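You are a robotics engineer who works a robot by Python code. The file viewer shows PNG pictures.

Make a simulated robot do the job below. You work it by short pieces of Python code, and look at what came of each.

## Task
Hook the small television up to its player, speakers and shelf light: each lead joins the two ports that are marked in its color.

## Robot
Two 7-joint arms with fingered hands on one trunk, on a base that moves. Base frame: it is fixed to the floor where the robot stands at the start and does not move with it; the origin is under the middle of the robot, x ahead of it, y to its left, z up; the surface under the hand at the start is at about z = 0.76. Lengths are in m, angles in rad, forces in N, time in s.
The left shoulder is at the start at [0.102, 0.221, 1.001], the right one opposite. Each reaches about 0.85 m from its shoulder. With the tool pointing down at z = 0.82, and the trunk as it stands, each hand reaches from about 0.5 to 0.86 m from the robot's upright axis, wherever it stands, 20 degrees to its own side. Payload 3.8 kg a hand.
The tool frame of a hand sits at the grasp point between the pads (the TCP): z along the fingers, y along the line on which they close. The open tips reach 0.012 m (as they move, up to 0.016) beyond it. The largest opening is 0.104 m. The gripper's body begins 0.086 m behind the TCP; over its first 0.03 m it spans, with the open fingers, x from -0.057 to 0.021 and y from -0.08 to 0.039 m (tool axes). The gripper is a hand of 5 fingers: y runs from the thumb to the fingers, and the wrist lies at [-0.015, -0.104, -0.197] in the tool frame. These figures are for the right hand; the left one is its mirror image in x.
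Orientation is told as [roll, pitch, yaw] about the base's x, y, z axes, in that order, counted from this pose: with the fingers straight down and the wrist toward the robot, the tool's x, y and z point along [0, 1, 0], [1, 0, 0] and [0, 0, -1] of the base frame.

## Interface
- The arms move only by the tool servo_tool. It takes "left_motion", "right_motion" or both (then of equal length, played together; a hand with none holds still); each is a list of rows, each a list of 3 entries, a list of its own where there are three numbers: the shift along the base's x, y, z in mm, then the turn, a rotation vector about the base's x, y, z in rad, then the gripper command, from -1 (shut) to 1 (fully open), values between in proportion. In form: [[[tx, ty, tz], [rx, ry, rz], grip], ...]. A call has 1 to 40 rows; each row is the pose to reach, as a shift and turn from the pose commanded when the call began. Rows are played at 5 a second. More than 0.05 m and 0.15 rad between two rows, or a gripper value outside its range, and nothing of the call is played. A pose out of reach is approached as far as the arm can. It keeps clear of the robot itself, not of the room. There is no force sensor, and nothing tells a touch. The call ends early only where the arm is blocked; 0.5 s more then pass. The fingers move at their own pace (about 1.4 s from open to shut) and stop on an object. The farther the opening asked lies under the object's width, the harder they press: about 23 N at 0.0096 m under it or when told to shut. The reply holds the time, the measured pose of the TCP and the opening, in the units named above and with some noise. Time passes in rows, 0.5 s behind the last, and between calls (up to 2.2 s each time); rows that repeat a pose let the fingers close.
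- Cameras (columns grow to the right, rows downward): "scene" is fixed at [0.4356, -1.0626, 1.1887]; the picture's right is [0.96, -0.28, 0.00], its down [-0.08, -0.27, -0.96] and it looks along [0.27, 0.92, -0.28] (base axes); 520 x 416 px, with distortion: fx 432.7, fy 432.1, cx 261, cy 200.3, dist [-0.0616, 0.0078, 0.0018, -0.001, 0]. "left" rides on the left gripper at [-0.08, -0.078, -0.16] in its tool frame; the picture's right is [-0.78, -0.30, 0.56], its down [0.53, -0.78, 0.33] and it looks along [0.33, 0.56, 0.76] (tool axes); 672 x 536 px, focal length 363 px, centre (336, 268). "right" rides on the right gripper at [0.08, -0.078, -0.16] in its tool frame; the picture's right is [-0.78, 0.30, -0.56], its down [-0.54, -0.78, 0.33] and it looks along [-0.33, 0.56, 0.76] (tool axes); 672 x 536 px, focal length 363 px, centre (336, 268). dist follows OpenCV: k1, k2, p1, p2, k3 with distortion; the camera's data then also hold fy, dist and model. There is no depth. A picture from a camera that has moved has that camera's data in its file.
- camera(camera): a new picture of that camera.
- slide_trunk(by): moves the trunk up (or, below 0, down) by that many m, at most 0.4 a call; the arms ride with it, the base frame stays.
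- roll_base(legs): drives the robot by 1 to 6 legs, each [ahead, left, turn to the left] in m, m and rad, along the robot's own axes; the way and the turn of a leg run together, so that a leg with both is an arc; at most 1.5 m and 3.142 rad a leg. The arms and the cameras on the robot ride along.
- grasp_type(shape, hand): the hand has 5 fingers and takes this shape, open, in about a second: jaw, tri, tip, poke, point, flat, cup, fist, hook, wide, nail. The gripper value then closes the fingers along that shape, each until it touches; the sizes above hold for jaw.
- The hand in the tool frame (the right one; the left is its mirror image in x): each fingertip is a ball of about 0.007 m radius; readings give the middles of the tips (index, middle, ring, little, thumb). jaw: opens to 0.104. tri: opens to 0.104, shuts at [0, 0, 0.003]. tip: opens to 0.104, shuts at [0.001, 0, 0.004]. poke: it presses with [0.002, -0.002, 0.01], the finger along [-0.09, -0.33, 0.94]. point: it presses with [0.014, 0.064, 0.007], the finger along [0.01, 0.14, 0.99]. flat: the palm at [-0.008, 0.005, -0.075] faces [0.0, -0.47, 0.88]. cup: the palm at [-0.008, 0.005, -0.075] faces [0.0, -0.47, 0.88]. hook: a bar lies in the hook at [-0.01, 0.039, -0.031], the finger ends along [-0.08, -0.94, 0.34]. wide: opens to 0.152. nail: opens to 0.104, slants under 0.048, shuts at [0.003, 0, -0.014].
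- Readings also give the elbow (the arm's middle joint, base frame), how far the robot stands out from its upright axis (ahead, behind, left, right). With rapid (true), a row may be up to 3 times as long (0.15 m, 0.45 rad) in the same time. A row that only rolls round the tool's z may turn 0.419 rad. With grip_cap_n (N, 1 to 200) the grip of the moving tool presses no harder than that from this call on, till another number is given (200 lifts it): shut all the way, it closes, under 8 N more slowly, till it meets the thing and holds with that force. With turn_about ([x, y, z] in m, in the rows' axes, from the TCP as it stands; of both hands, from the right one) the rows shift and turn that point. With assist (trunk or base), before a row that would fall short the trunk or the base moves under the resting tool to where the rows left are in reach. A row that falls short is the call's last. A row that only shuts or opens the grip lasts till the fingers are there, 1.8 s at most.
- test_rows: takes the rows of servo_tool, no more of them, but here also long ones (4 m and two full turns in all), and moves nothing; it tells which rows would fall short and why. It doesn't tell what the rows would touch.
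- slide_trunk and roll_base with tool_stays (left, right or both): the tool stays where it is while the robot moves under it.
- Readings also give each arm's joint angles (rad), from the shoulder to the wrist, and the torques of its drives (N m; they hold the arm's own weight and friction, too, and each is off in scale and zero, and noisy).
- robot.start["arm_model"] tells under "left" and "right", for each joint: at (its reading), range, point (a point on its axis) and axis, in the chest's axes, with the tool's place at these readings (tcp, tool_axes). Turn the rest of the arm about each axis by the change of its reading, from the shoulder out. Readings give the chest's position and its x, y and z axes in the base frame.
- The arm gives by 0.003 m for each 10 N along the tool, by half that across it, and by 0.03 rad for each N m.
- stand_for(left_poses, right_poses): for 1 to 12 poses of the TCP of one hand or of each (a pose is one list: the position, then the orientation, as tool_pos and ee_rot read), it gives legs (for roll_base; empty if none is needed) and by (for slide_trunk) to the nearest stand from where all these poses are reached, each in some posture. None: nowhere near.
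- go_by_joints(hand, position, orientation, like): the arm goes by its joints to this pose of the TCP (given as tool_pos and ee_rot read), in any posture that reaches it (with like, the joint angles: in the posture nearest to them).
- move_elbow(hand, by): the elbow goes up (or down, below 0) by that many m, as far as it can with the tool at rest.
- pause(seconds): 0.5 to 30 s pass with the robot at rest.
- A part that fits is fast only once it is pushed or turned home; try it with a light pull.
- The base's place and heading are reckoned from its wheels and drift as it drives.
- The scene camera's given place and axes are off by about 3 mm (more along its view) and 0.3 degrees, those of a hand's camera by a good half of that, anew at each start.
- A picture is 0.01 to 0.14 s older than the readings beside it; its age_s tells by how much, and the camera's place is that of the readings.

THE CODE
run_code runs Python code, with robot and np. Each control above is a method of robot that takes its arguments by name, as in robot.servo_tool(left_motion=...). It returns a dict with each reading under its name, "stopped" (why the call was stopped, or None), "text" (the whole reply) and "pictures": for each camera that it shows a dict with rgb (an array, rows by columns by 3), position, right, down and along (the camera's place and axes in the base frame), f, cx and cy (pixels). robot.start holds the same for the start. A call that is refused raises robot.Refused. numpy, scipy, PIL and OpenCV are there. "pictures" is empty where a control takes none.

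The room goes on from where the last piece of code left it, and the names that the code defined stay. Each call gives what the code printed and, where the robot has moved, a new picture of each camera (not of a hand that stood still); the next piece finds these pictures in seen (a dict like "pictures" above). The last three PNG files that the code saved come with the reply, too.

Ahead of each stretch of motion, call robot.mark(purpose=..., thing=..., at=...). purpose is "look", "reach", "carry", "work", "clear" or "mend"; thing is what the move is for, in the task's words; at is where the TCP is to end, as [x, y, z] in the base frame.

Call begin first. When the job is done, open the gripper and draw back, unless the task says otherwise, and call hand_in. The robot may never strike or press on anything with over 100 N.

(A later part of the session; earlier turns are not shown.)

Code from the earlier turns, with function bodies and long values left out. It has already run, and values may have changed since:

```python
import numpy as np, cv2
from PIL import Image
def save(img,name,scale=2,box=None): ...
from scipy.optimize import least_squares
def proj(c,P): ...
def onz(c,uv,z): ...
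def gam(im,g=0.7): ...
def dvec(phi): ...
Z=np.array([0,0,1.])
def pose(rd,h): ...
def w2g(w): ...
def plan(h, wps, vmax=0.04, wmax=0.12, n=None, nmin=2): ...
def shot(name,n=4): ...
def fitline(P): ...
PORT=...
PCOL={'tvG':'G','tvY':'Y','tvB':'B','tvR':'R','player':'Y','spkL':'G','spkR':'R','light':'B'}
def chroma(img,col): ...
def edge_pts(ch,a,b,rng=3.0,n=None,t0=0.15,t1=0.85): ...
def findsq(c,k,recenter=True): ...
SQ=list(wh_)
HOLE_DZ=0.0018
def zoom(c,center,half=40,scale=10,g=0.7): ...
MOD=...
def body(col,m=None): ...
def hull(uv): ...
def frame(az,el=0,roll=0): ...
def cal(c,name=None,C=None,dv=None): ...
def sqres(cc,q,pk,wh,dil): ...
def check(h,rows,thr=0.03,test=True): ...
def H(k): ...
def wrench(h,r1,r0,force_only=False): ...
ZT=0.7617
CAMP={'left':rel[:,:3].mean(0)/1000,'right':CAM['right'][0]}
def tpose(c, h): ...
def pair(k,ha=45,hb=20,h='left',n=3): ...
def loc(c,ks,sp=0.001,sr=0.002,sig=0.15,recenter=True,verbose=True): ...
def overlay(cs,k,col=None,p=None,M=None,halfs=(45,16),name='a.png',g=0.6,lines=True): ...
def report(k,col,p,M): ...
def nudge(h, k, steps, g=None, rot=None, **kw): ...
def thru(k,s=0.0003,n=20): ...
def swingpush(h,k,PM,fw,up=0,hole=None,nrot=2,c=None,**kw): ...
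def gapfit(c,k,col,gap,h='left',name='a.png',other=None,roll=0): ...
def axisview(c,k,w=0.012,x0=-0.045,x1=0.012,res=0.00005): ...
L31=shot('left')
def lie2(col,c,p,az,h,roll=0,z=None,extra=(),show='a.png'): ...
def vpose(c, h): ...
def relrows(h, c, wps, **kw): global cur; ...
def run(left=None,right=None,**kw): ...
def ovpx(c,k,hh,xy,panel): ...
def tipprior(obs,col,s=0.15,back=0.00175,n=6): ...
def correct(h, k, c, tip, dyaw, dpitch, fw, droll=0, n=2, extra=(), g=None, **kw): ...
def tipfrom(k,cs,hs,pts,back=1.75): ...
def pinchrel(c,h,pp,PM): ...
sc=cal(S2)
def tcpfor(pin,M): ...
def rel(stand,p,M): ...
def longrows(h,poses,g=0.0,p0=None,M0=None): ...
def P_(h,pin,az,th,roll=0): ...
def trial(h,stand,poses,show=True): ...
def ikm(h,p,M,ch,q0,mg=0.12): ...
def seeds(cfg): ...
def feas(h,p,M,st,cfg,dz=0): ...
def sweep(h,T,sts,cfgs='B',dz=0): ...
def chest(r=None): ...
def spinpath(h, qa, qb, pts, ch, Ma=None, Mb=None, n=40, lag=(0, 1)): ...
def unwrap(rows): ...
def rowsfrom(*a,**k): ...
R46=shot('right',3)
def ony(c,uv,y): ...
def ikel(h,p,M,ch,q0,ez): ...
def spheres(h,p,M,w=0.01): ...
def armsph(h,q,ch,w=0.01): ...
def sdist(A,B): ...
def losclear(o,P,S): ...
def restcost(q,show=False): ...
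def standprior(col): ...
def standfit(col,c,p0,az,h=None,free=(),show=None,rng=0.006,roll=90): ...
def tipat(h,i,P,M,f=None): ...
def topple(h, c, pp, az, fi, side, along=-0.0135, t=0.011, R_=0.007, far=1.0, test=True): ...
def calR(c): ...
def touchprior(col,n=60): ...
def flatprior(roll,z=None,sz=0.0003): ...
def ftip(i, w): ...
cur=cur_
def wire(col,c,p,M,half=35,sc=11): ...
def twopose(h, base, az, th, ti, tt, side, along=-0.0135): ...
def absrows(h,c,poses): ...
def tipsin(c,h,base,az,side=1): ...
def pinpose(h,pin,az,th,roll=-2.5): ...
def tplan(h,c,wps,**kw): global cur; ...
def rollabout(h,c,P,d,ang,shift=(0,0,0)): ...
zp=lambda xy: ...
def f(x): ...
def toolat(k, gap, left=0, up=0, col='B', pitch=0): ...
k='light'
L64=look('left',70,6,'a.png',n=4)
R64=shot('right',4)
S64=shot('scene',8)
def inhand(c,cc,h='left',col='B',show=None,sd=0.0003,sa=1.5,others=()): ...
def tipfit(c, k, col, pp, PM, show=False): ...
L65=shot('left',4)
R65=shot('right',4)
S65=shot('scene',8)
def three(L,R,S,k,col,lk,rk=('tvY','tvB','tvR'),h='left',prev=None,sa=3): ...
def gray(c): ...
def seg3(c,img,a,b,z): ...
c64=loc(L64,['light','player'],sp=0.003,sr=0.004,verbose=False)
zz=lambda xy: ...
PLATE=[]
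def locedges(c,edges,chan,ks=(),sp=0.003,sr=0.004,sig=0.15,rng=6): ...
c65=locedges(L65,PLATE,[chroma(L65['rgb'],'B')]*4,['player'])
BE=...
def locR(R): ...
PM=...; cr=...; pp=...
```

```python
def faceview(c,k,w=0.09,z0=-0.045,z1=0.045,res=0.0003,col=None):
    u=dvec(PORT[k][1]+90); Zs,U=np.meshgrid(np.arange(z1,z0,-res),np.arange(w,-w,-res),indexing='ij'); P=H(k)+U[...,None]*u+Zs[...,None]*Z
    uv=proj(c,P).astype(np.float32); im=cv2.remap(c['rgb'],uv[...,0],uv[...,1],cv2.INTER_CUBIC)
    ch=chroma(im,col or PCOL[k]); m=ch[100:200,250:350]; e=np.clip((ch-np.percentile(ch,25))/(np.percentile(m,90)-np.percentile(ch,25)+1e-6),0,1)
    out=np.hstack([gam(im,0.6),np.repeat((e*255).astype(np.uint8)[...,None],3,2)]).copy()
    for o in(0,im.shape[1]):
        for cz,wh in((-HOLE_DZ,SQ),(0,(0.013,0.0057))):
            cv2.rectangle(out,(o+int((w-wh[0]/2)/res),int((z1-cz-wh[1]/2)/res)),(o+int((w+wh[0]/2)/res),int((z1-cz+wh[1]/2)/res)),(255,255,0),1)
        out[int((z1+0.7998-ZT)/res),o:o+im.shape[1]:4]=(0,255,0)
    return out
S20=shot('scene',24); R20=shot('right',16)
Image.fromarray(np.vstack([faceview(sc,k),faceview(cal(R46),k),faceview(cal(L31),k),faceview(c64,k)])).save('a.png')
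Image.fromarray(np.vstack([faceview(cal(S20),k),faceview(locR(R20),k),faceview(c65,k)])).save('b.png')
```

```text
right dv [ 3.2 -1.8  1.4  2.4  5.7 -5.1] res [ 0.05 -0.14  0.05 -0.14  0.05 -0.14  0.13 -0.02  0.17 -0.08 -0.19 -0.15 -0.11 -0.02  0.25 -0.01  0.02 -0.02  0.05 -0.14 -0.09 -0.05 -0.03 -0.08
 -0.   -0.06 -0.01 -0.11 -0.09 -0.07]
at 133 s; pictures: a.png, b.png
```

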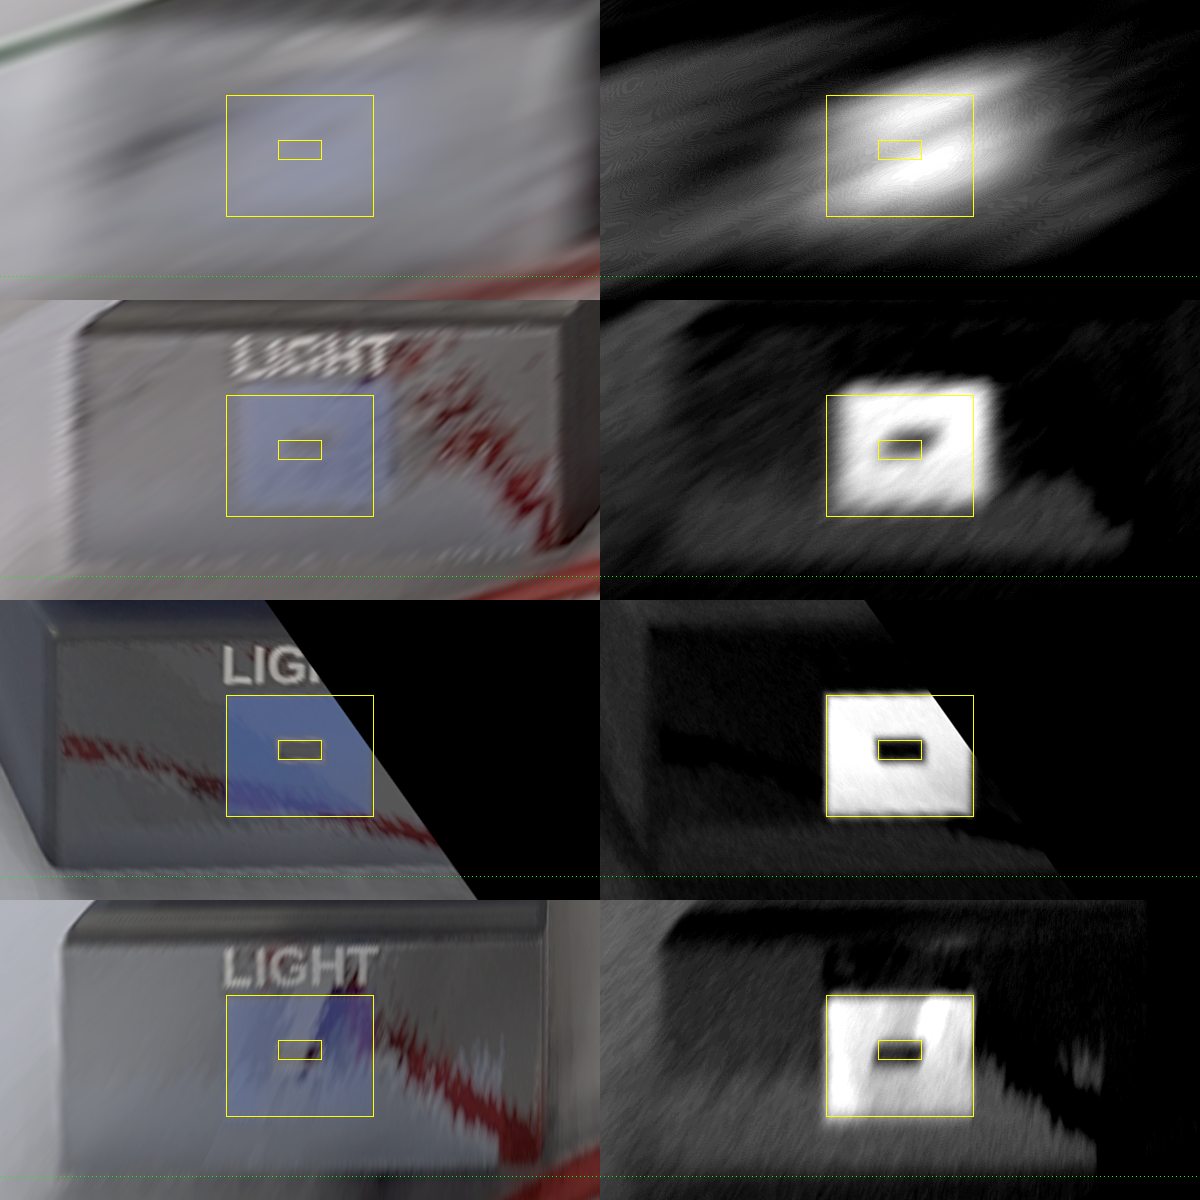

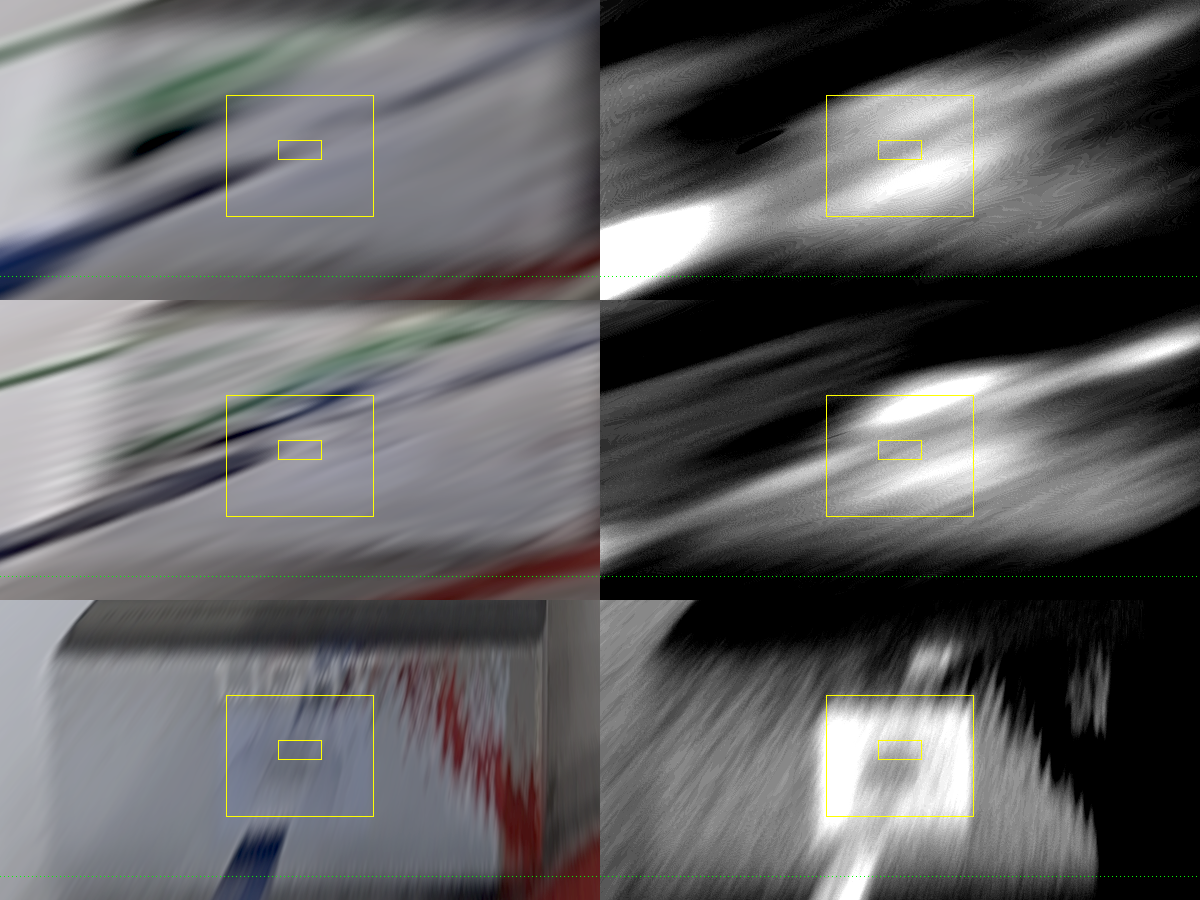

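```python
pre=cur
correct('left',k,L65,(3.3,-0.2,2.9),1.0,2.5,1.5,n=2,extra=(4.0,6.5))
print(wrench('left',cur,pre,True))
L66=shot('left',4); R66=shot('right',6); S66=shot('scene',8)
def lightlook(L,R_,S):
    cl=locedges(L,PLATE,[chroma(L['rgb'],'B')]*4,['player']); cr=locR(R_)
    pp,PM=inhand(L,cl,sd=0.003,sa=4,others=[cr,cal(S)],show=None); report(k,'B',pp,PM)
    overlay([cl,cr],k,'B',None,None,halfs=(45,16),lines=False,name='a.png'); return pp,PM
pp,PM=lightlook(L66,R66,S66)
```

```text
t 133.9 stopped None
left [ 0.5078 -0.1306  0.8063] [-0.435  0.038  1.632] w 0.0159 q [ 2.5   0.84 -2.22  2.34 -1.86  1.76  0.03] tau [11.25 -2.29  6.87 -3.16 -1.34  0.56  0.06]
["left joints allow a turn about the tool's z of: [0.524, -3.84]"]
 meas-cmd [-3.8  1.5  1.3 -6.7 -1.3  6.8]
[-3.7263  0.4623 -0.7843]
left dv [-1.1  2.7  1.  -4.5 -4.3 -2.9] res [ 0.21 -0.19  0.22 -0.13 -0.17 -0.02  0.06  0.09  4.05 -0.14  0.23  0.04 -0.06 -0.13  0.14 -0.12]
right dv [ 3.2 -1.2  1.1  1.7  4.8 -2.4] res [ 0.08 -0.2   0.08 -0.2   0.08 -0.2   0.17 -0.07  0.12 -0.06 -0.15 -0.21 -0.05 -0.09  0.2  -0.04  0.09 -0.03  0.02 -0.11 -0.14 -0.11 -0.02 -0.06
 -0.07 -0.01 -0.04 -0.16 -0.12 -0.1 ]
plug [ 0.5214 -0.1297  0.8001] az 1.7 el -0.2 roll -1.3 n [72, 24, 15] med res 0.09 px sd mm [0.1  0.22 0.49] deg [1.5 1.  0.5] {}
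in hand shift [-1.08 -0.35  1.11] [-1.2 -0.4 -0. ]
tip: gap 0.66 left 0.05 up 0.26 mm; yaw -1.0 pitch -0.2 roll -1.3
at 134 s; pictures: scene, left, a.png
```

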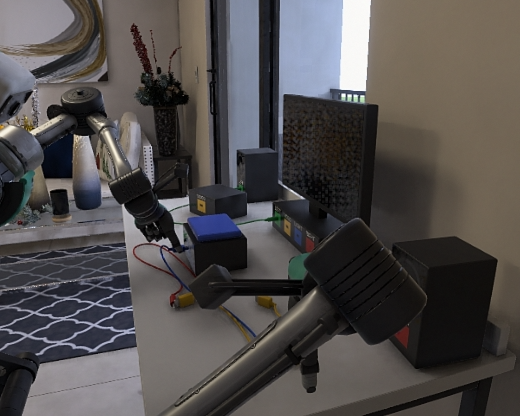

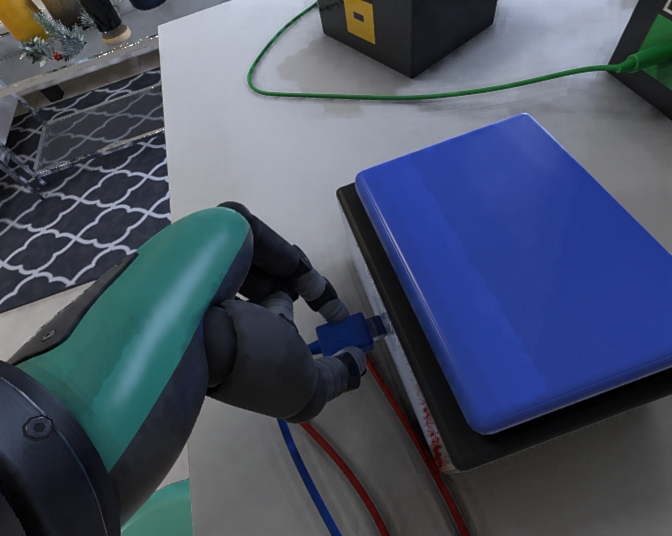

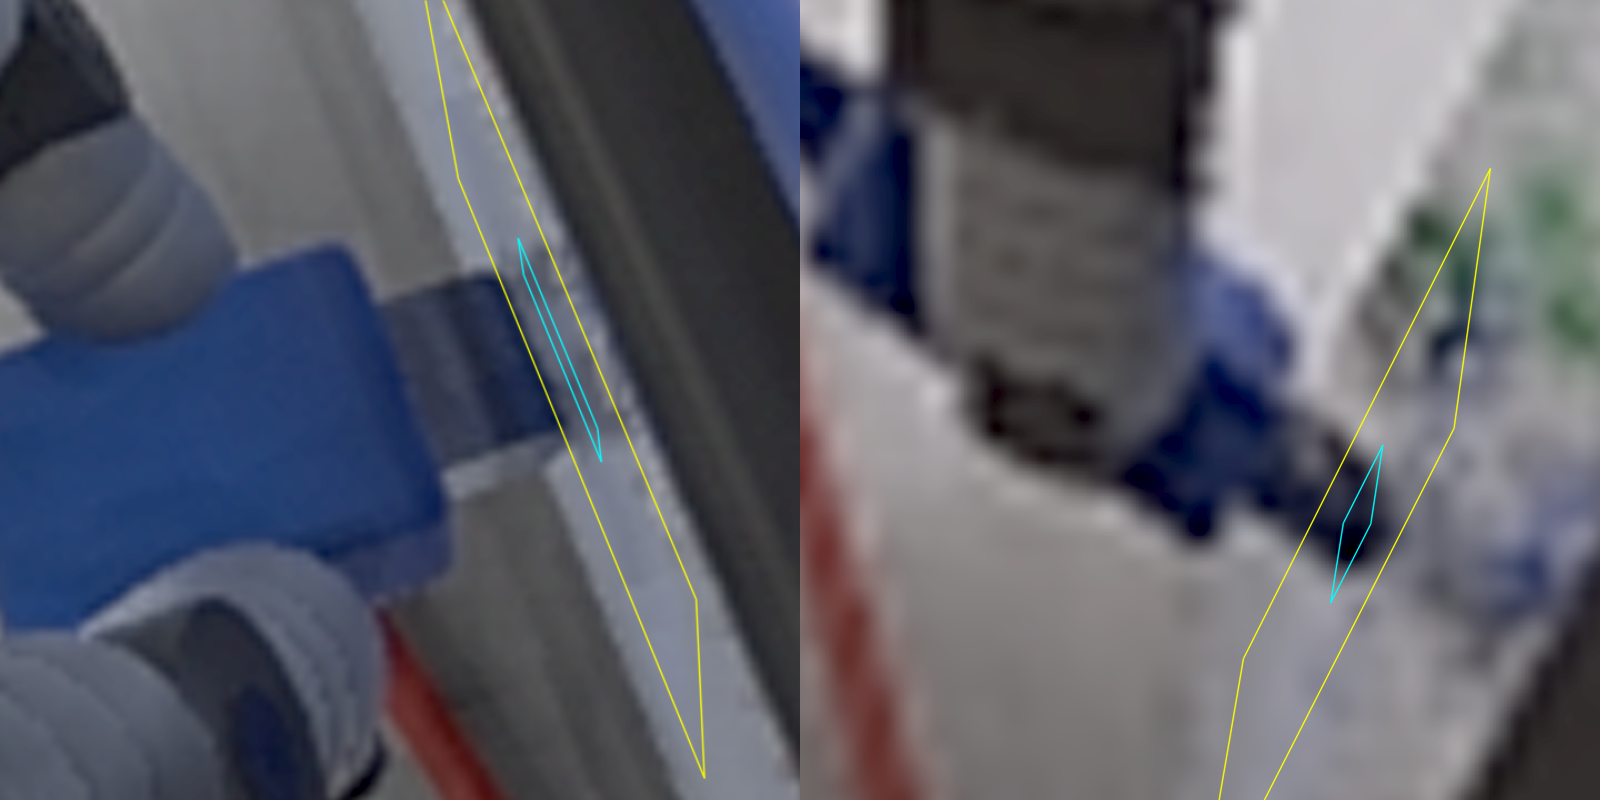

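```python
pr,Mr=pose(cur,'right'); tgR=np.array([0.523,-0.345,0.85])
rowsR=plan('right',[(tgR,Mr,w2g(0.06))],vmax=0.04); d=dvec(2.7)
rowsL=[[[float(a) for a in -d*min(4.5,2.3*(i+1))],[0,0,0],-1] for i in range(len(rowsR))]
print(robot.test_rows(left_motion=rowsL,right_motion=rowsR)['text'].split('\n')[0]); check('right',rowsR,test=False)
SL=armsph('left',np.array(cur['left_joint angles']),chest(),0.02)[0]; q=np.array(cur['right_joint angles'])
for t in(0.5,1): 
    q,e=ikm('right',pr+(tgR-pr)*t,Mr,chest(),q,0.02); S_,_,_,J=armsph('right',q,chest(),0.06); print(q.round(2),round(e,4),J[3].round(2),sdist(S_,SL))
o=tgR+Mr@CAMP['right']; print(o,losclear(o,H(k),SL).min(),losclear(o,H(k),S_[:23]).min())
```

```text
every row is in reach
11 rows; clearance {}
[ 0.93  0.55 -0.09  1.9   1.53 -1.63 -0.61] 0.0 [ 0.3  -0.74  0.81] 0.223887479215662
[ 0.99  0.45 -0.52  2.06  1.26 -1.34 -0.31] 0.0 [ 0.32 -0.7   0.8 ] 0.08484655515843709
[ 0.4127 -0.4477  0.9739] 0.007207782060288145 0.04722136056002269
at 134 s; pictures: scene
```

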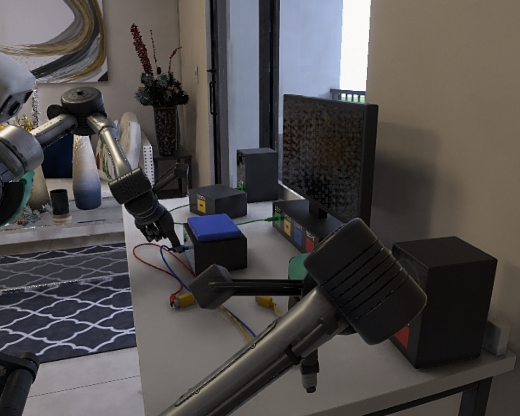

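```python
robot.mark(purpose='look',thing="the shelf light's slot and the blue plug",at=[float(x) for x in tgR])
run(left=rowsL,right=rowsR); print(cur['right_elbow'])
L67=shot('left',4); R67=shot('right',8); S67=shot('scene',6)
cr=loc(R67,['light'],sp=0.003,sr=0.004)
cl=locedges(L67,PLATE,[chroma(L67['rgb'],'B')]*4,[])
overlay([cl,cr],k,'B',None,None,halfs=(45,25),lines=True,name='a.png')
Image.fromarray(faceview(cr,k)).save('b.png')
```

```text
t 136.8 stopped None
left [ 0.5067 -0.1291  0.8053] [-0.437  0.04   1.631] w 0.016 q [ 2.49  0.84 -2.22  2.35 -1.87  1.76  0.04] tau [ 9.98 -2.31  5.79 -1.44 -0.49  0.83  0.04]
right [ 0.5235 -0.3446  0.847 ] [ 0.002 -0.347  1.309] w 0.0597 q [ 0.95  0.39 -0.48  2.06  1.21 -1.38 -0.33] tau [11.1   0.53  6.28  4.37  0.5   1.04 -0.14]
["left joints allow a turn about the tool's z of: [0.524, -3.84]", "right joints allow a turn about the tool's z of: [1.571, -2.967]"]
 meas-cmd [-0.4  3.2  0.3 -8.6 -3.4  5.9]
 meas-cmd [-0.2  1.  -1.6  0.   0.   0. ]
[0.3123, -0.6868, 0.7918]
right dv [-2.5 -2.3 -0.6  3.  -0.5 -7.1] res [-0.07  0.1  -0.17  0.16 -0.07  0.09 -0.01  0.07] e [np.float64(0.11)]
left dv [-0.3  3.2  0.1 -5.4 -2.2 -2.5] res [ 0.13 -0.03  0.04 -0.08 -0.01  0.11 -0.24  0.08]
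at 137 s; pictures: scene, right, a.png, b.png
```

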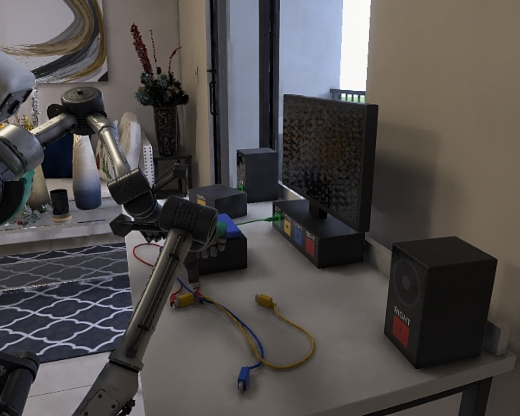

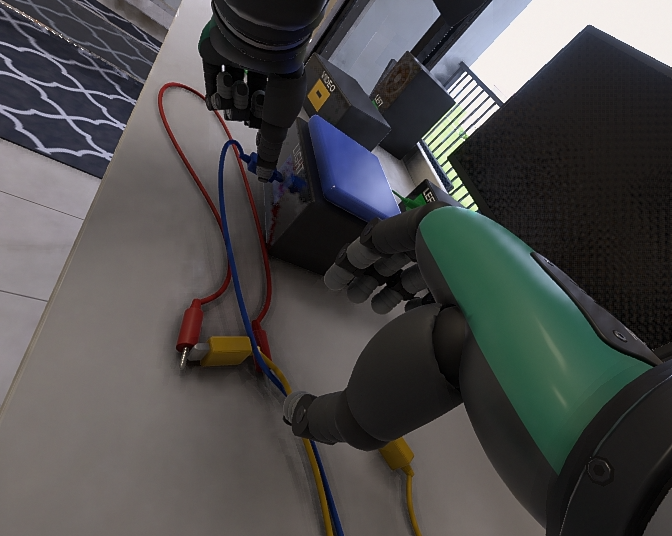

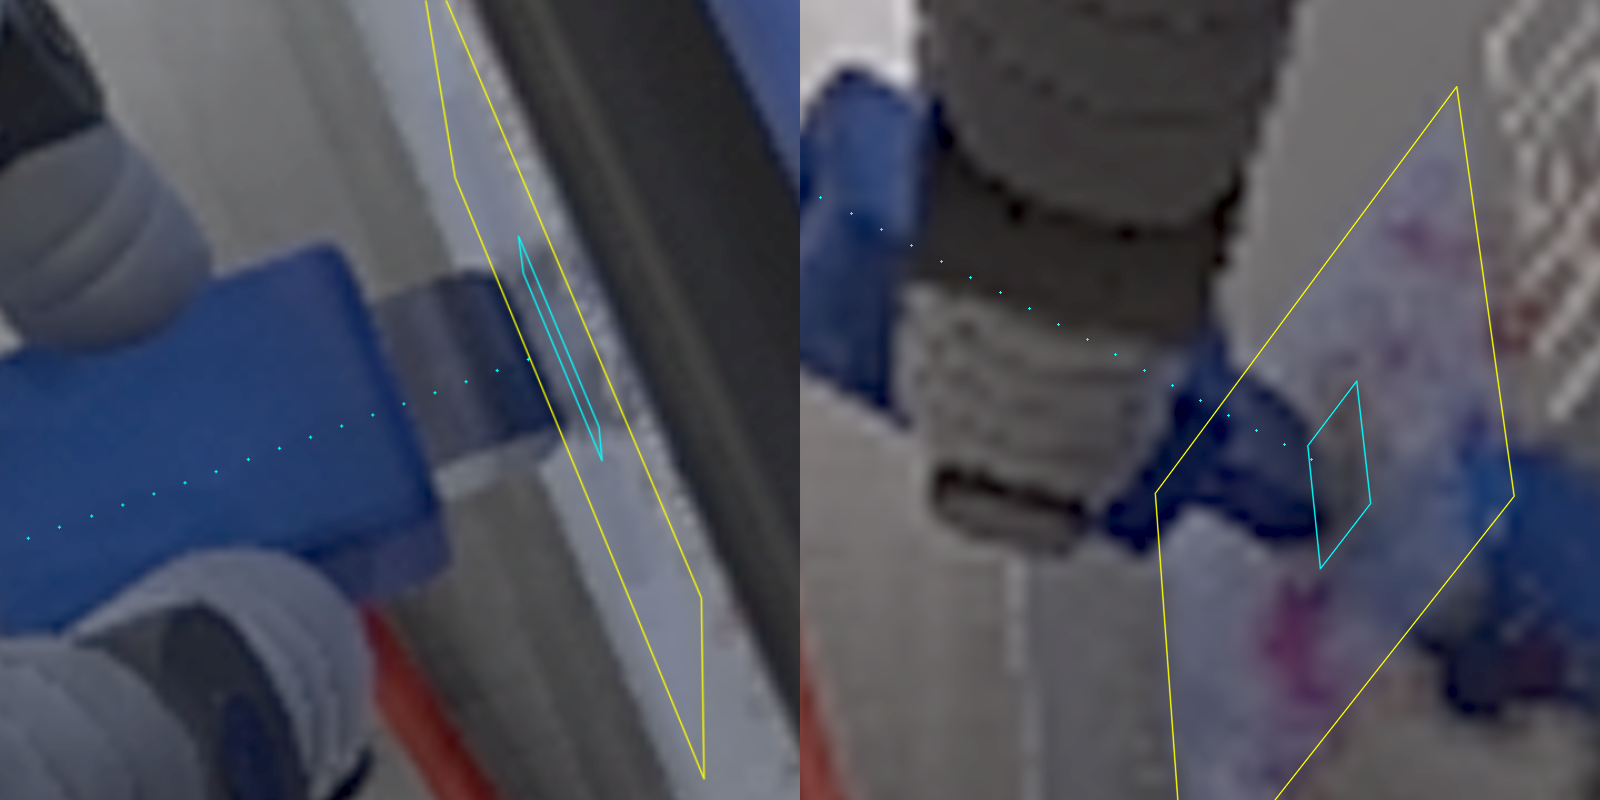

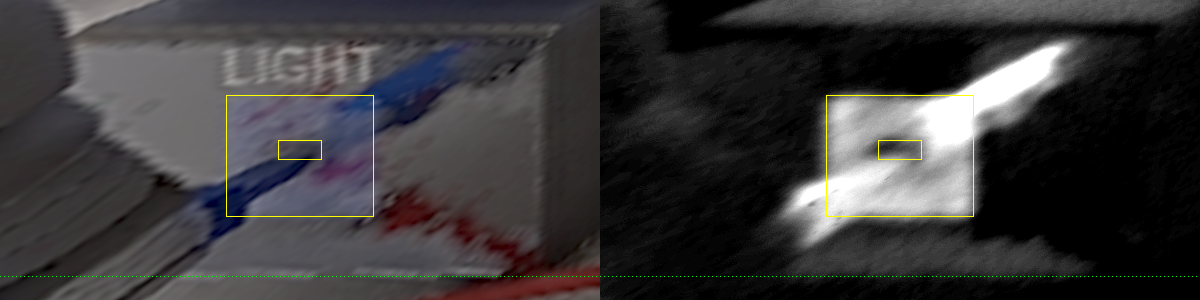

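```python
def tonguepts(col,ch=0.001,cl_=0.002):
    m=MOD[col]; return np.array([[x,y*(m['pw']/2-c),z*(m['pt']/2-c)] for x,c in((0,0),(m['pin']-cl_,0),(m['pin'],ch)) for y in(-1,1) for z in(-1,1)])
def tries(c,k,col,cands,half=16,name='a.png',pitch=0,g=0.6):
    out=[]; d=dvec(PORT[k][1]); u=dvec(PORT[k][1]+90); M=frame(PORT[k][1],pitch,0)
    for gap,left,up in cands:
        sc_=300//half; im,T=zoom(c,proj(c,H(k)-0.005*d),half,sc_,g); p=H(k)+(-gap*d+left*u+up*Z)/1000-MOD[col]['pin']*M[:,0]
        for pts,cc in((body(col),(255,255,255)),(tonguepts(col),(255,255,0))):
            P,_,_=hull(proj(c,p+pts@M.T)); P=T(P)
            for a,b in zip(P,np.roll(P,-1,0)):
                for s_ in np.linspace(0,1,max(2,int(np.linalg.norm(b-a)/9))): cv2.circle(im,tuple(np.round(a+(b-a)*s_).astype(int).tolist()),1,cc,-1)
        cv2.putText(im,'gap %.1f left %.1f up %.1f'%(gap,left,up),(5,18),0,0.6,(255,255,0),1); out.append(cv2.resize(im,(600,600)))
    Image.fromarray(np.hstack(out)).save(name)
tries(cr,k,'B',[(1,0,0),(1,0,-1.2),(1,0,-2.4)])
tries(cl,k,'B',[(1,0,0),(1,0.5,-1.2),(1,1,-2.4)],half=25,name='b.png')
pp,PM=inhand(L67,cl,sd=0.005,sa=4,others=[cr],show='c.png'); report(k,'B',pp,PM); pinchrel(L67,'left',pp,PM)
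```

```text
plug [ 0.5209 -0.129   0.7978] az 2.2 el -0.7 roll -1.6 n [83, 36] med res 0.11 px sd mm [0.07 0.19 0.37] deg [1.  0.9 0.5] {}
in hand shift [ 0.15  0.09 -0.26] [-1.5  0.2  0.4]
tip: gap 1.11 left 0.84 up -2.09 mm; yaw -0.5 pitch -0.7 roll -1.6
pinch in the plug frame [-15.1   0.3   1.9] tips [[-14.1, 13.5, 2.0], [-15.3, -13.8, 3.8]]
at 137 s; pictures: a.png, b.png, c.png
```

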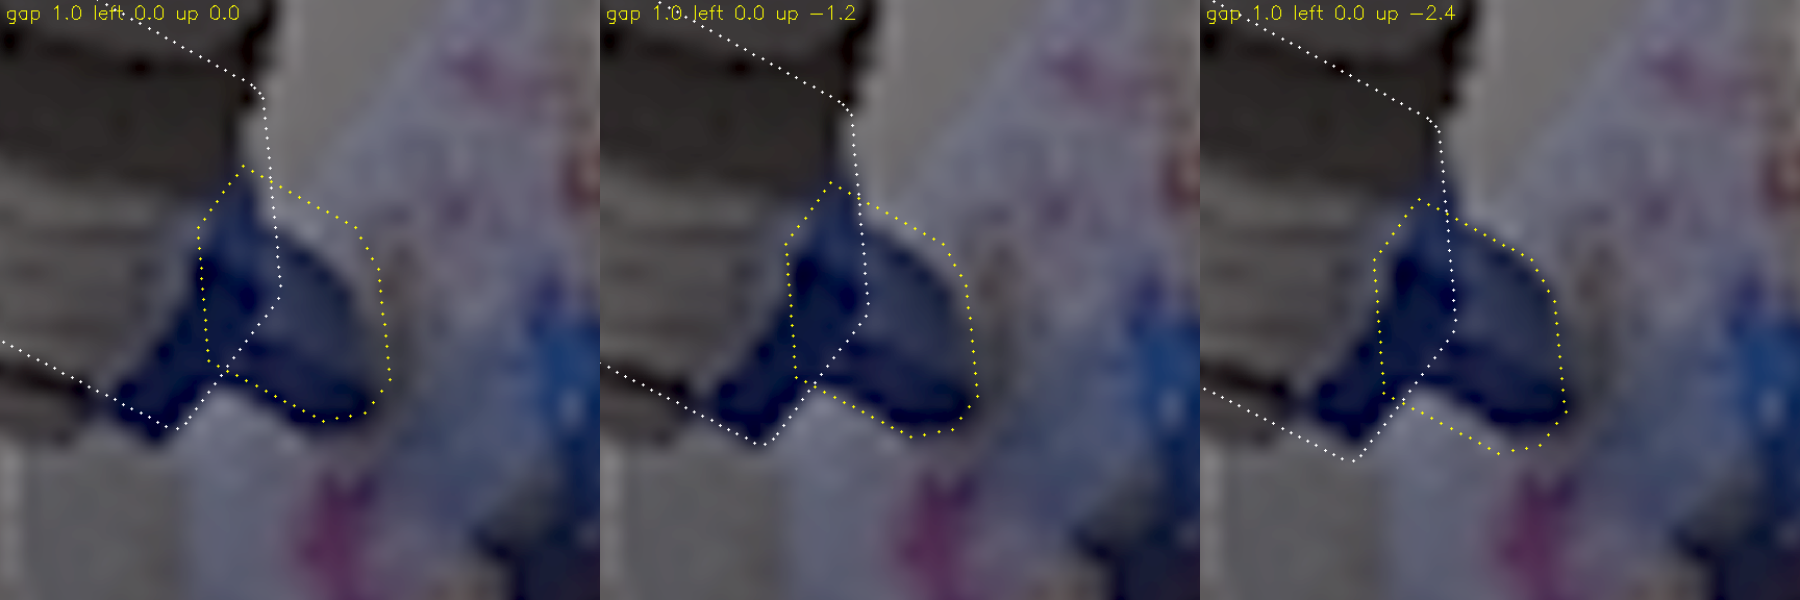

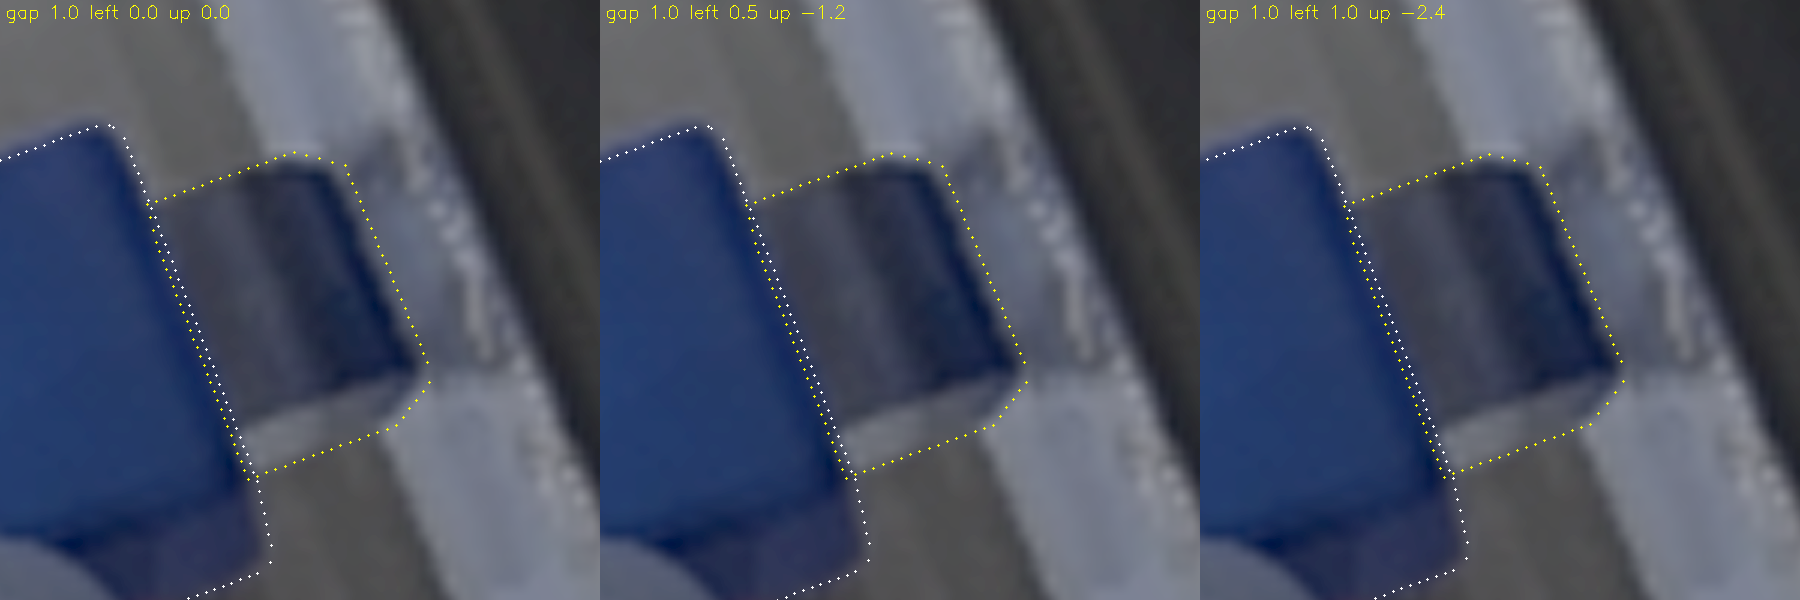

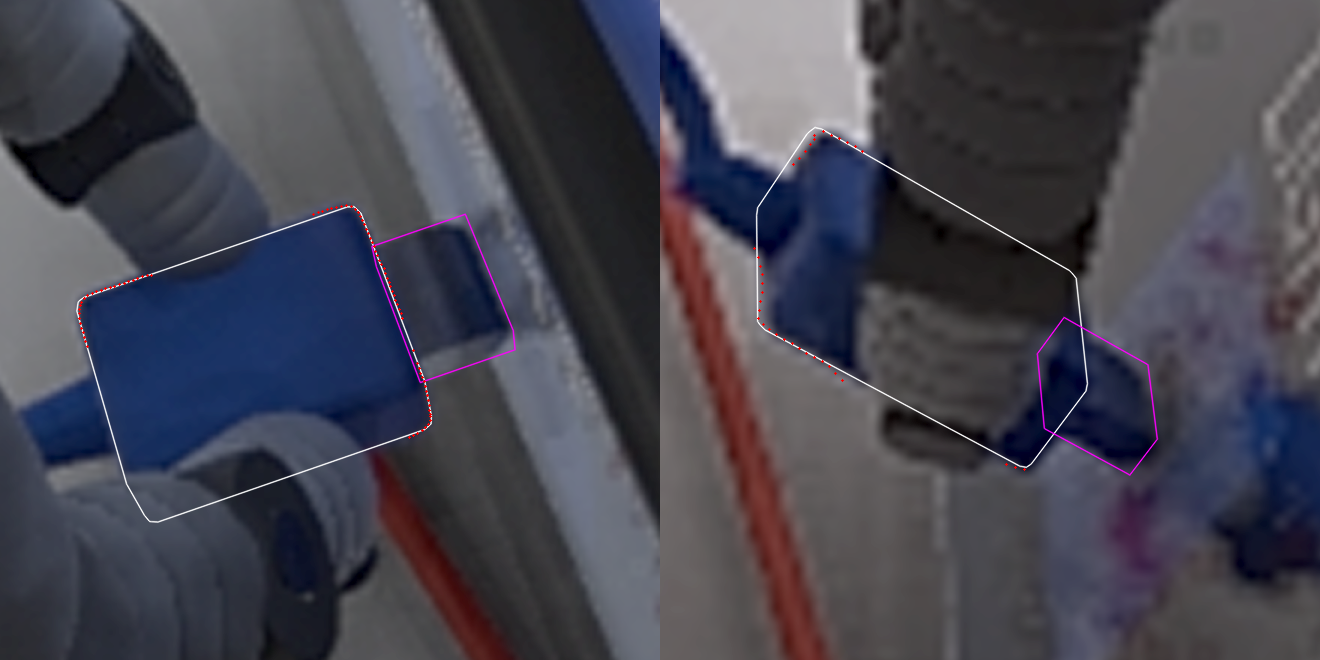

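```python
robot.mark(purpose='work',thing='blue plug into the shelf light',at=[0.518,-0.130,0.807])
pre=cur
correct('left',k,L67,(1.1,0.7,-1.9),-0.5,-0.5,0.0,droll=-1.0,n=1,extra=(2.0,5.0))
print(wrench('left',cur,pre,True))
def lightlook(L,R_):
    cl=locedges(L,PLATE,[chroma(L['rgb'],'B')]*4,[]); cr=loc(R_,['light'],sp=0.003,sr=0.004)
    pp,PM=inhand(L,cl,sd=0.001,sa=3,others=[cr],show=None); report(k,'B',pp,PM)
    overlay([cl,cr],k,'B',None,None,halfs=(45,25),lines=False,name='a.png'); return pp,PM
L68=shot('left',4); R68=shot('right',6); pp,PM=lightlook(L68,R68)
```

```text
t 137.7 stopped None
left [ 0.509  -0.1308  0.8055] [-0.445  0.018  1.642] w 0.016 q [ 2.48  0.82 -2.22  2.33 -1.86  1.78  0.06] tau [10.26 -2.71  5.97 -1.94 -1.18  0.48 -0.01]
["left joints allow a turn about the tool's z of: [0.524, -3.665]"]
 meas-cmd [-3.1  2.3 -1.2 -4.  -2.3  8.3]
[-3.6085  0.5209  1.0684]
left dv [-2.3  2.3  1.  -5.9 -0.8 -2.2] res [ 0.09 -0.01  0.08 -0.12 -0.01  0.1  -0.23  0.09]
right dv [-2.8 -1.9 -0.5  0.9 -2.  -5.5] res [-0.32  0.37 -0.11 -0.11  0.18 -0.17  0.03  0.26] e [np.float64(0.1)]
plug [ 0.5232 -0.1299  0.8002] az 2.8 el 0.8 roll -0.1 n [100, 33] med res 0.11 px sd mm [0.05 0.13 0.24] deg [0.9 0.6 0.3] {}
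in hand shift [-0.52  0.26  0.06] [-1.1 -1.1  0.3]
tip: gap -1.18 left -0.11 up 0.56 mm; yaw 0.1 pitch 0.8 roll -0.1
at 138 s; pictures: scene, left, a.png
```

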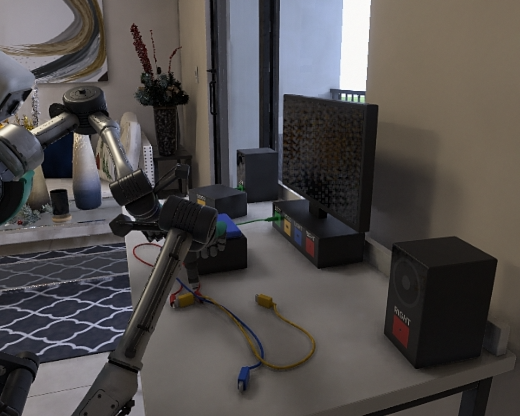

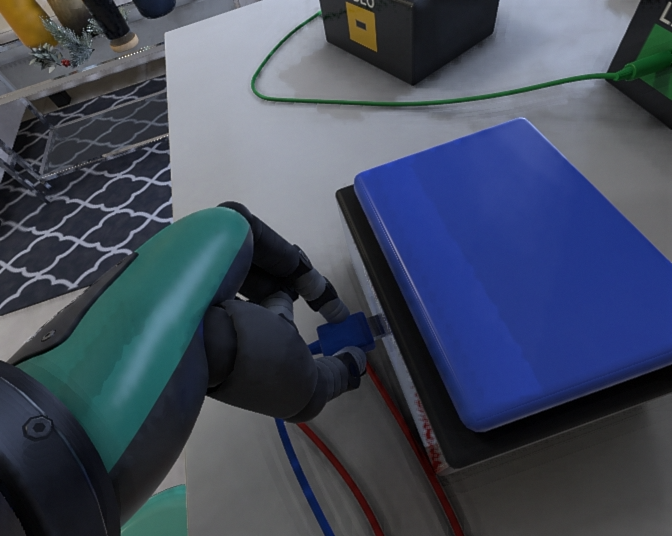

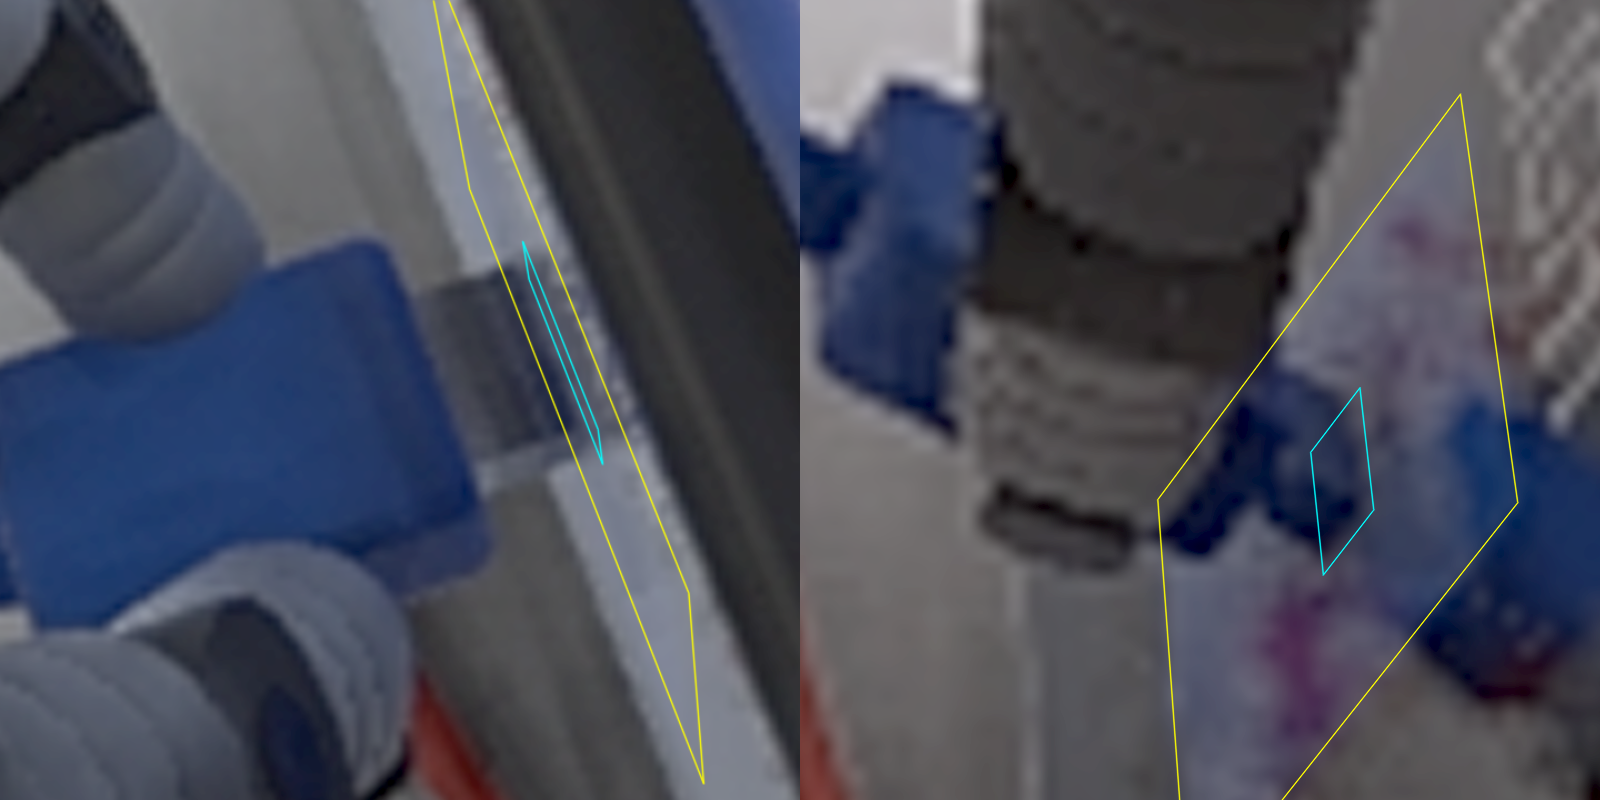

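```python
nudge('left',k,[(2.2,0,-0.3),(4.5,0,-0.4)])
print(wrench('left',cur,pre,True))
L69=shot('left',4); R69=shot('right',6); pp,PM=lightlook(L69,R69)
def moved(c0,c1,box):
    a,b=[gray(c)[box[1]:box[3],box[0]:box[2]] for c in(c0,c1)]; return np.round(cv2.phaseCorrelate(a.astype(np.float64),b.astype(np.float64))[0],2)
print('light',moved(R67,R69,(320,120,400,200)),'player',moved(R67,R69,(305,55,385,115)))
```

```text
t 138.5 stopped None
left [ 0.5112 -0.1298  0.8062] [-0.443  0.016  1.642] w 0.0159 q [ 2.48  0.81 -2.22  2.32 -1.86  1.77  0.04] tau [11.27 -1.82  6.66 -3.73 -1.86  0.15  0.19]
["left joints allow a turn about the tool's z of: [0.524, -3.665]"]
 meas-cmd [-5.4  3.1 -0.1 -2.1 -0.2  8.2]
[-8.0158  0.4596  1.8049]
left dv [-1.5  2.4  0.7 -4.4 -1.7 -2.1] res [ 0.17 -0.05 -0.01 -0.03  0.    0.09 -0.24  0.09]
right dv [-2.8 -0.7 -1.1 -0.8  0.2 -4.3] res [-0.19  0.31 -0.14 -1.51  0.16 -0.37  0.13  0.64] e [np.float64(0.2)]
plug [ 0.5245 -0.1295  0.8001] az 1.4 el -0.1 roll 0.2 n [101, 30] med res 0.09 px sd mm [0.06 0.13 0.25] deg [1.  0.6 0.3] {}
in hand shift [-1.59  0.13 -0.15] [-0.9 -0.3 -1. ]
tip: gap -2.49 left -0.02 up 0.31 mm; yaw -1.3 pitch -0.1 roll 0.2
light [0.03 0.21] player [0.07 0.13]
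at 139 s; pictures: scene, a.png
```

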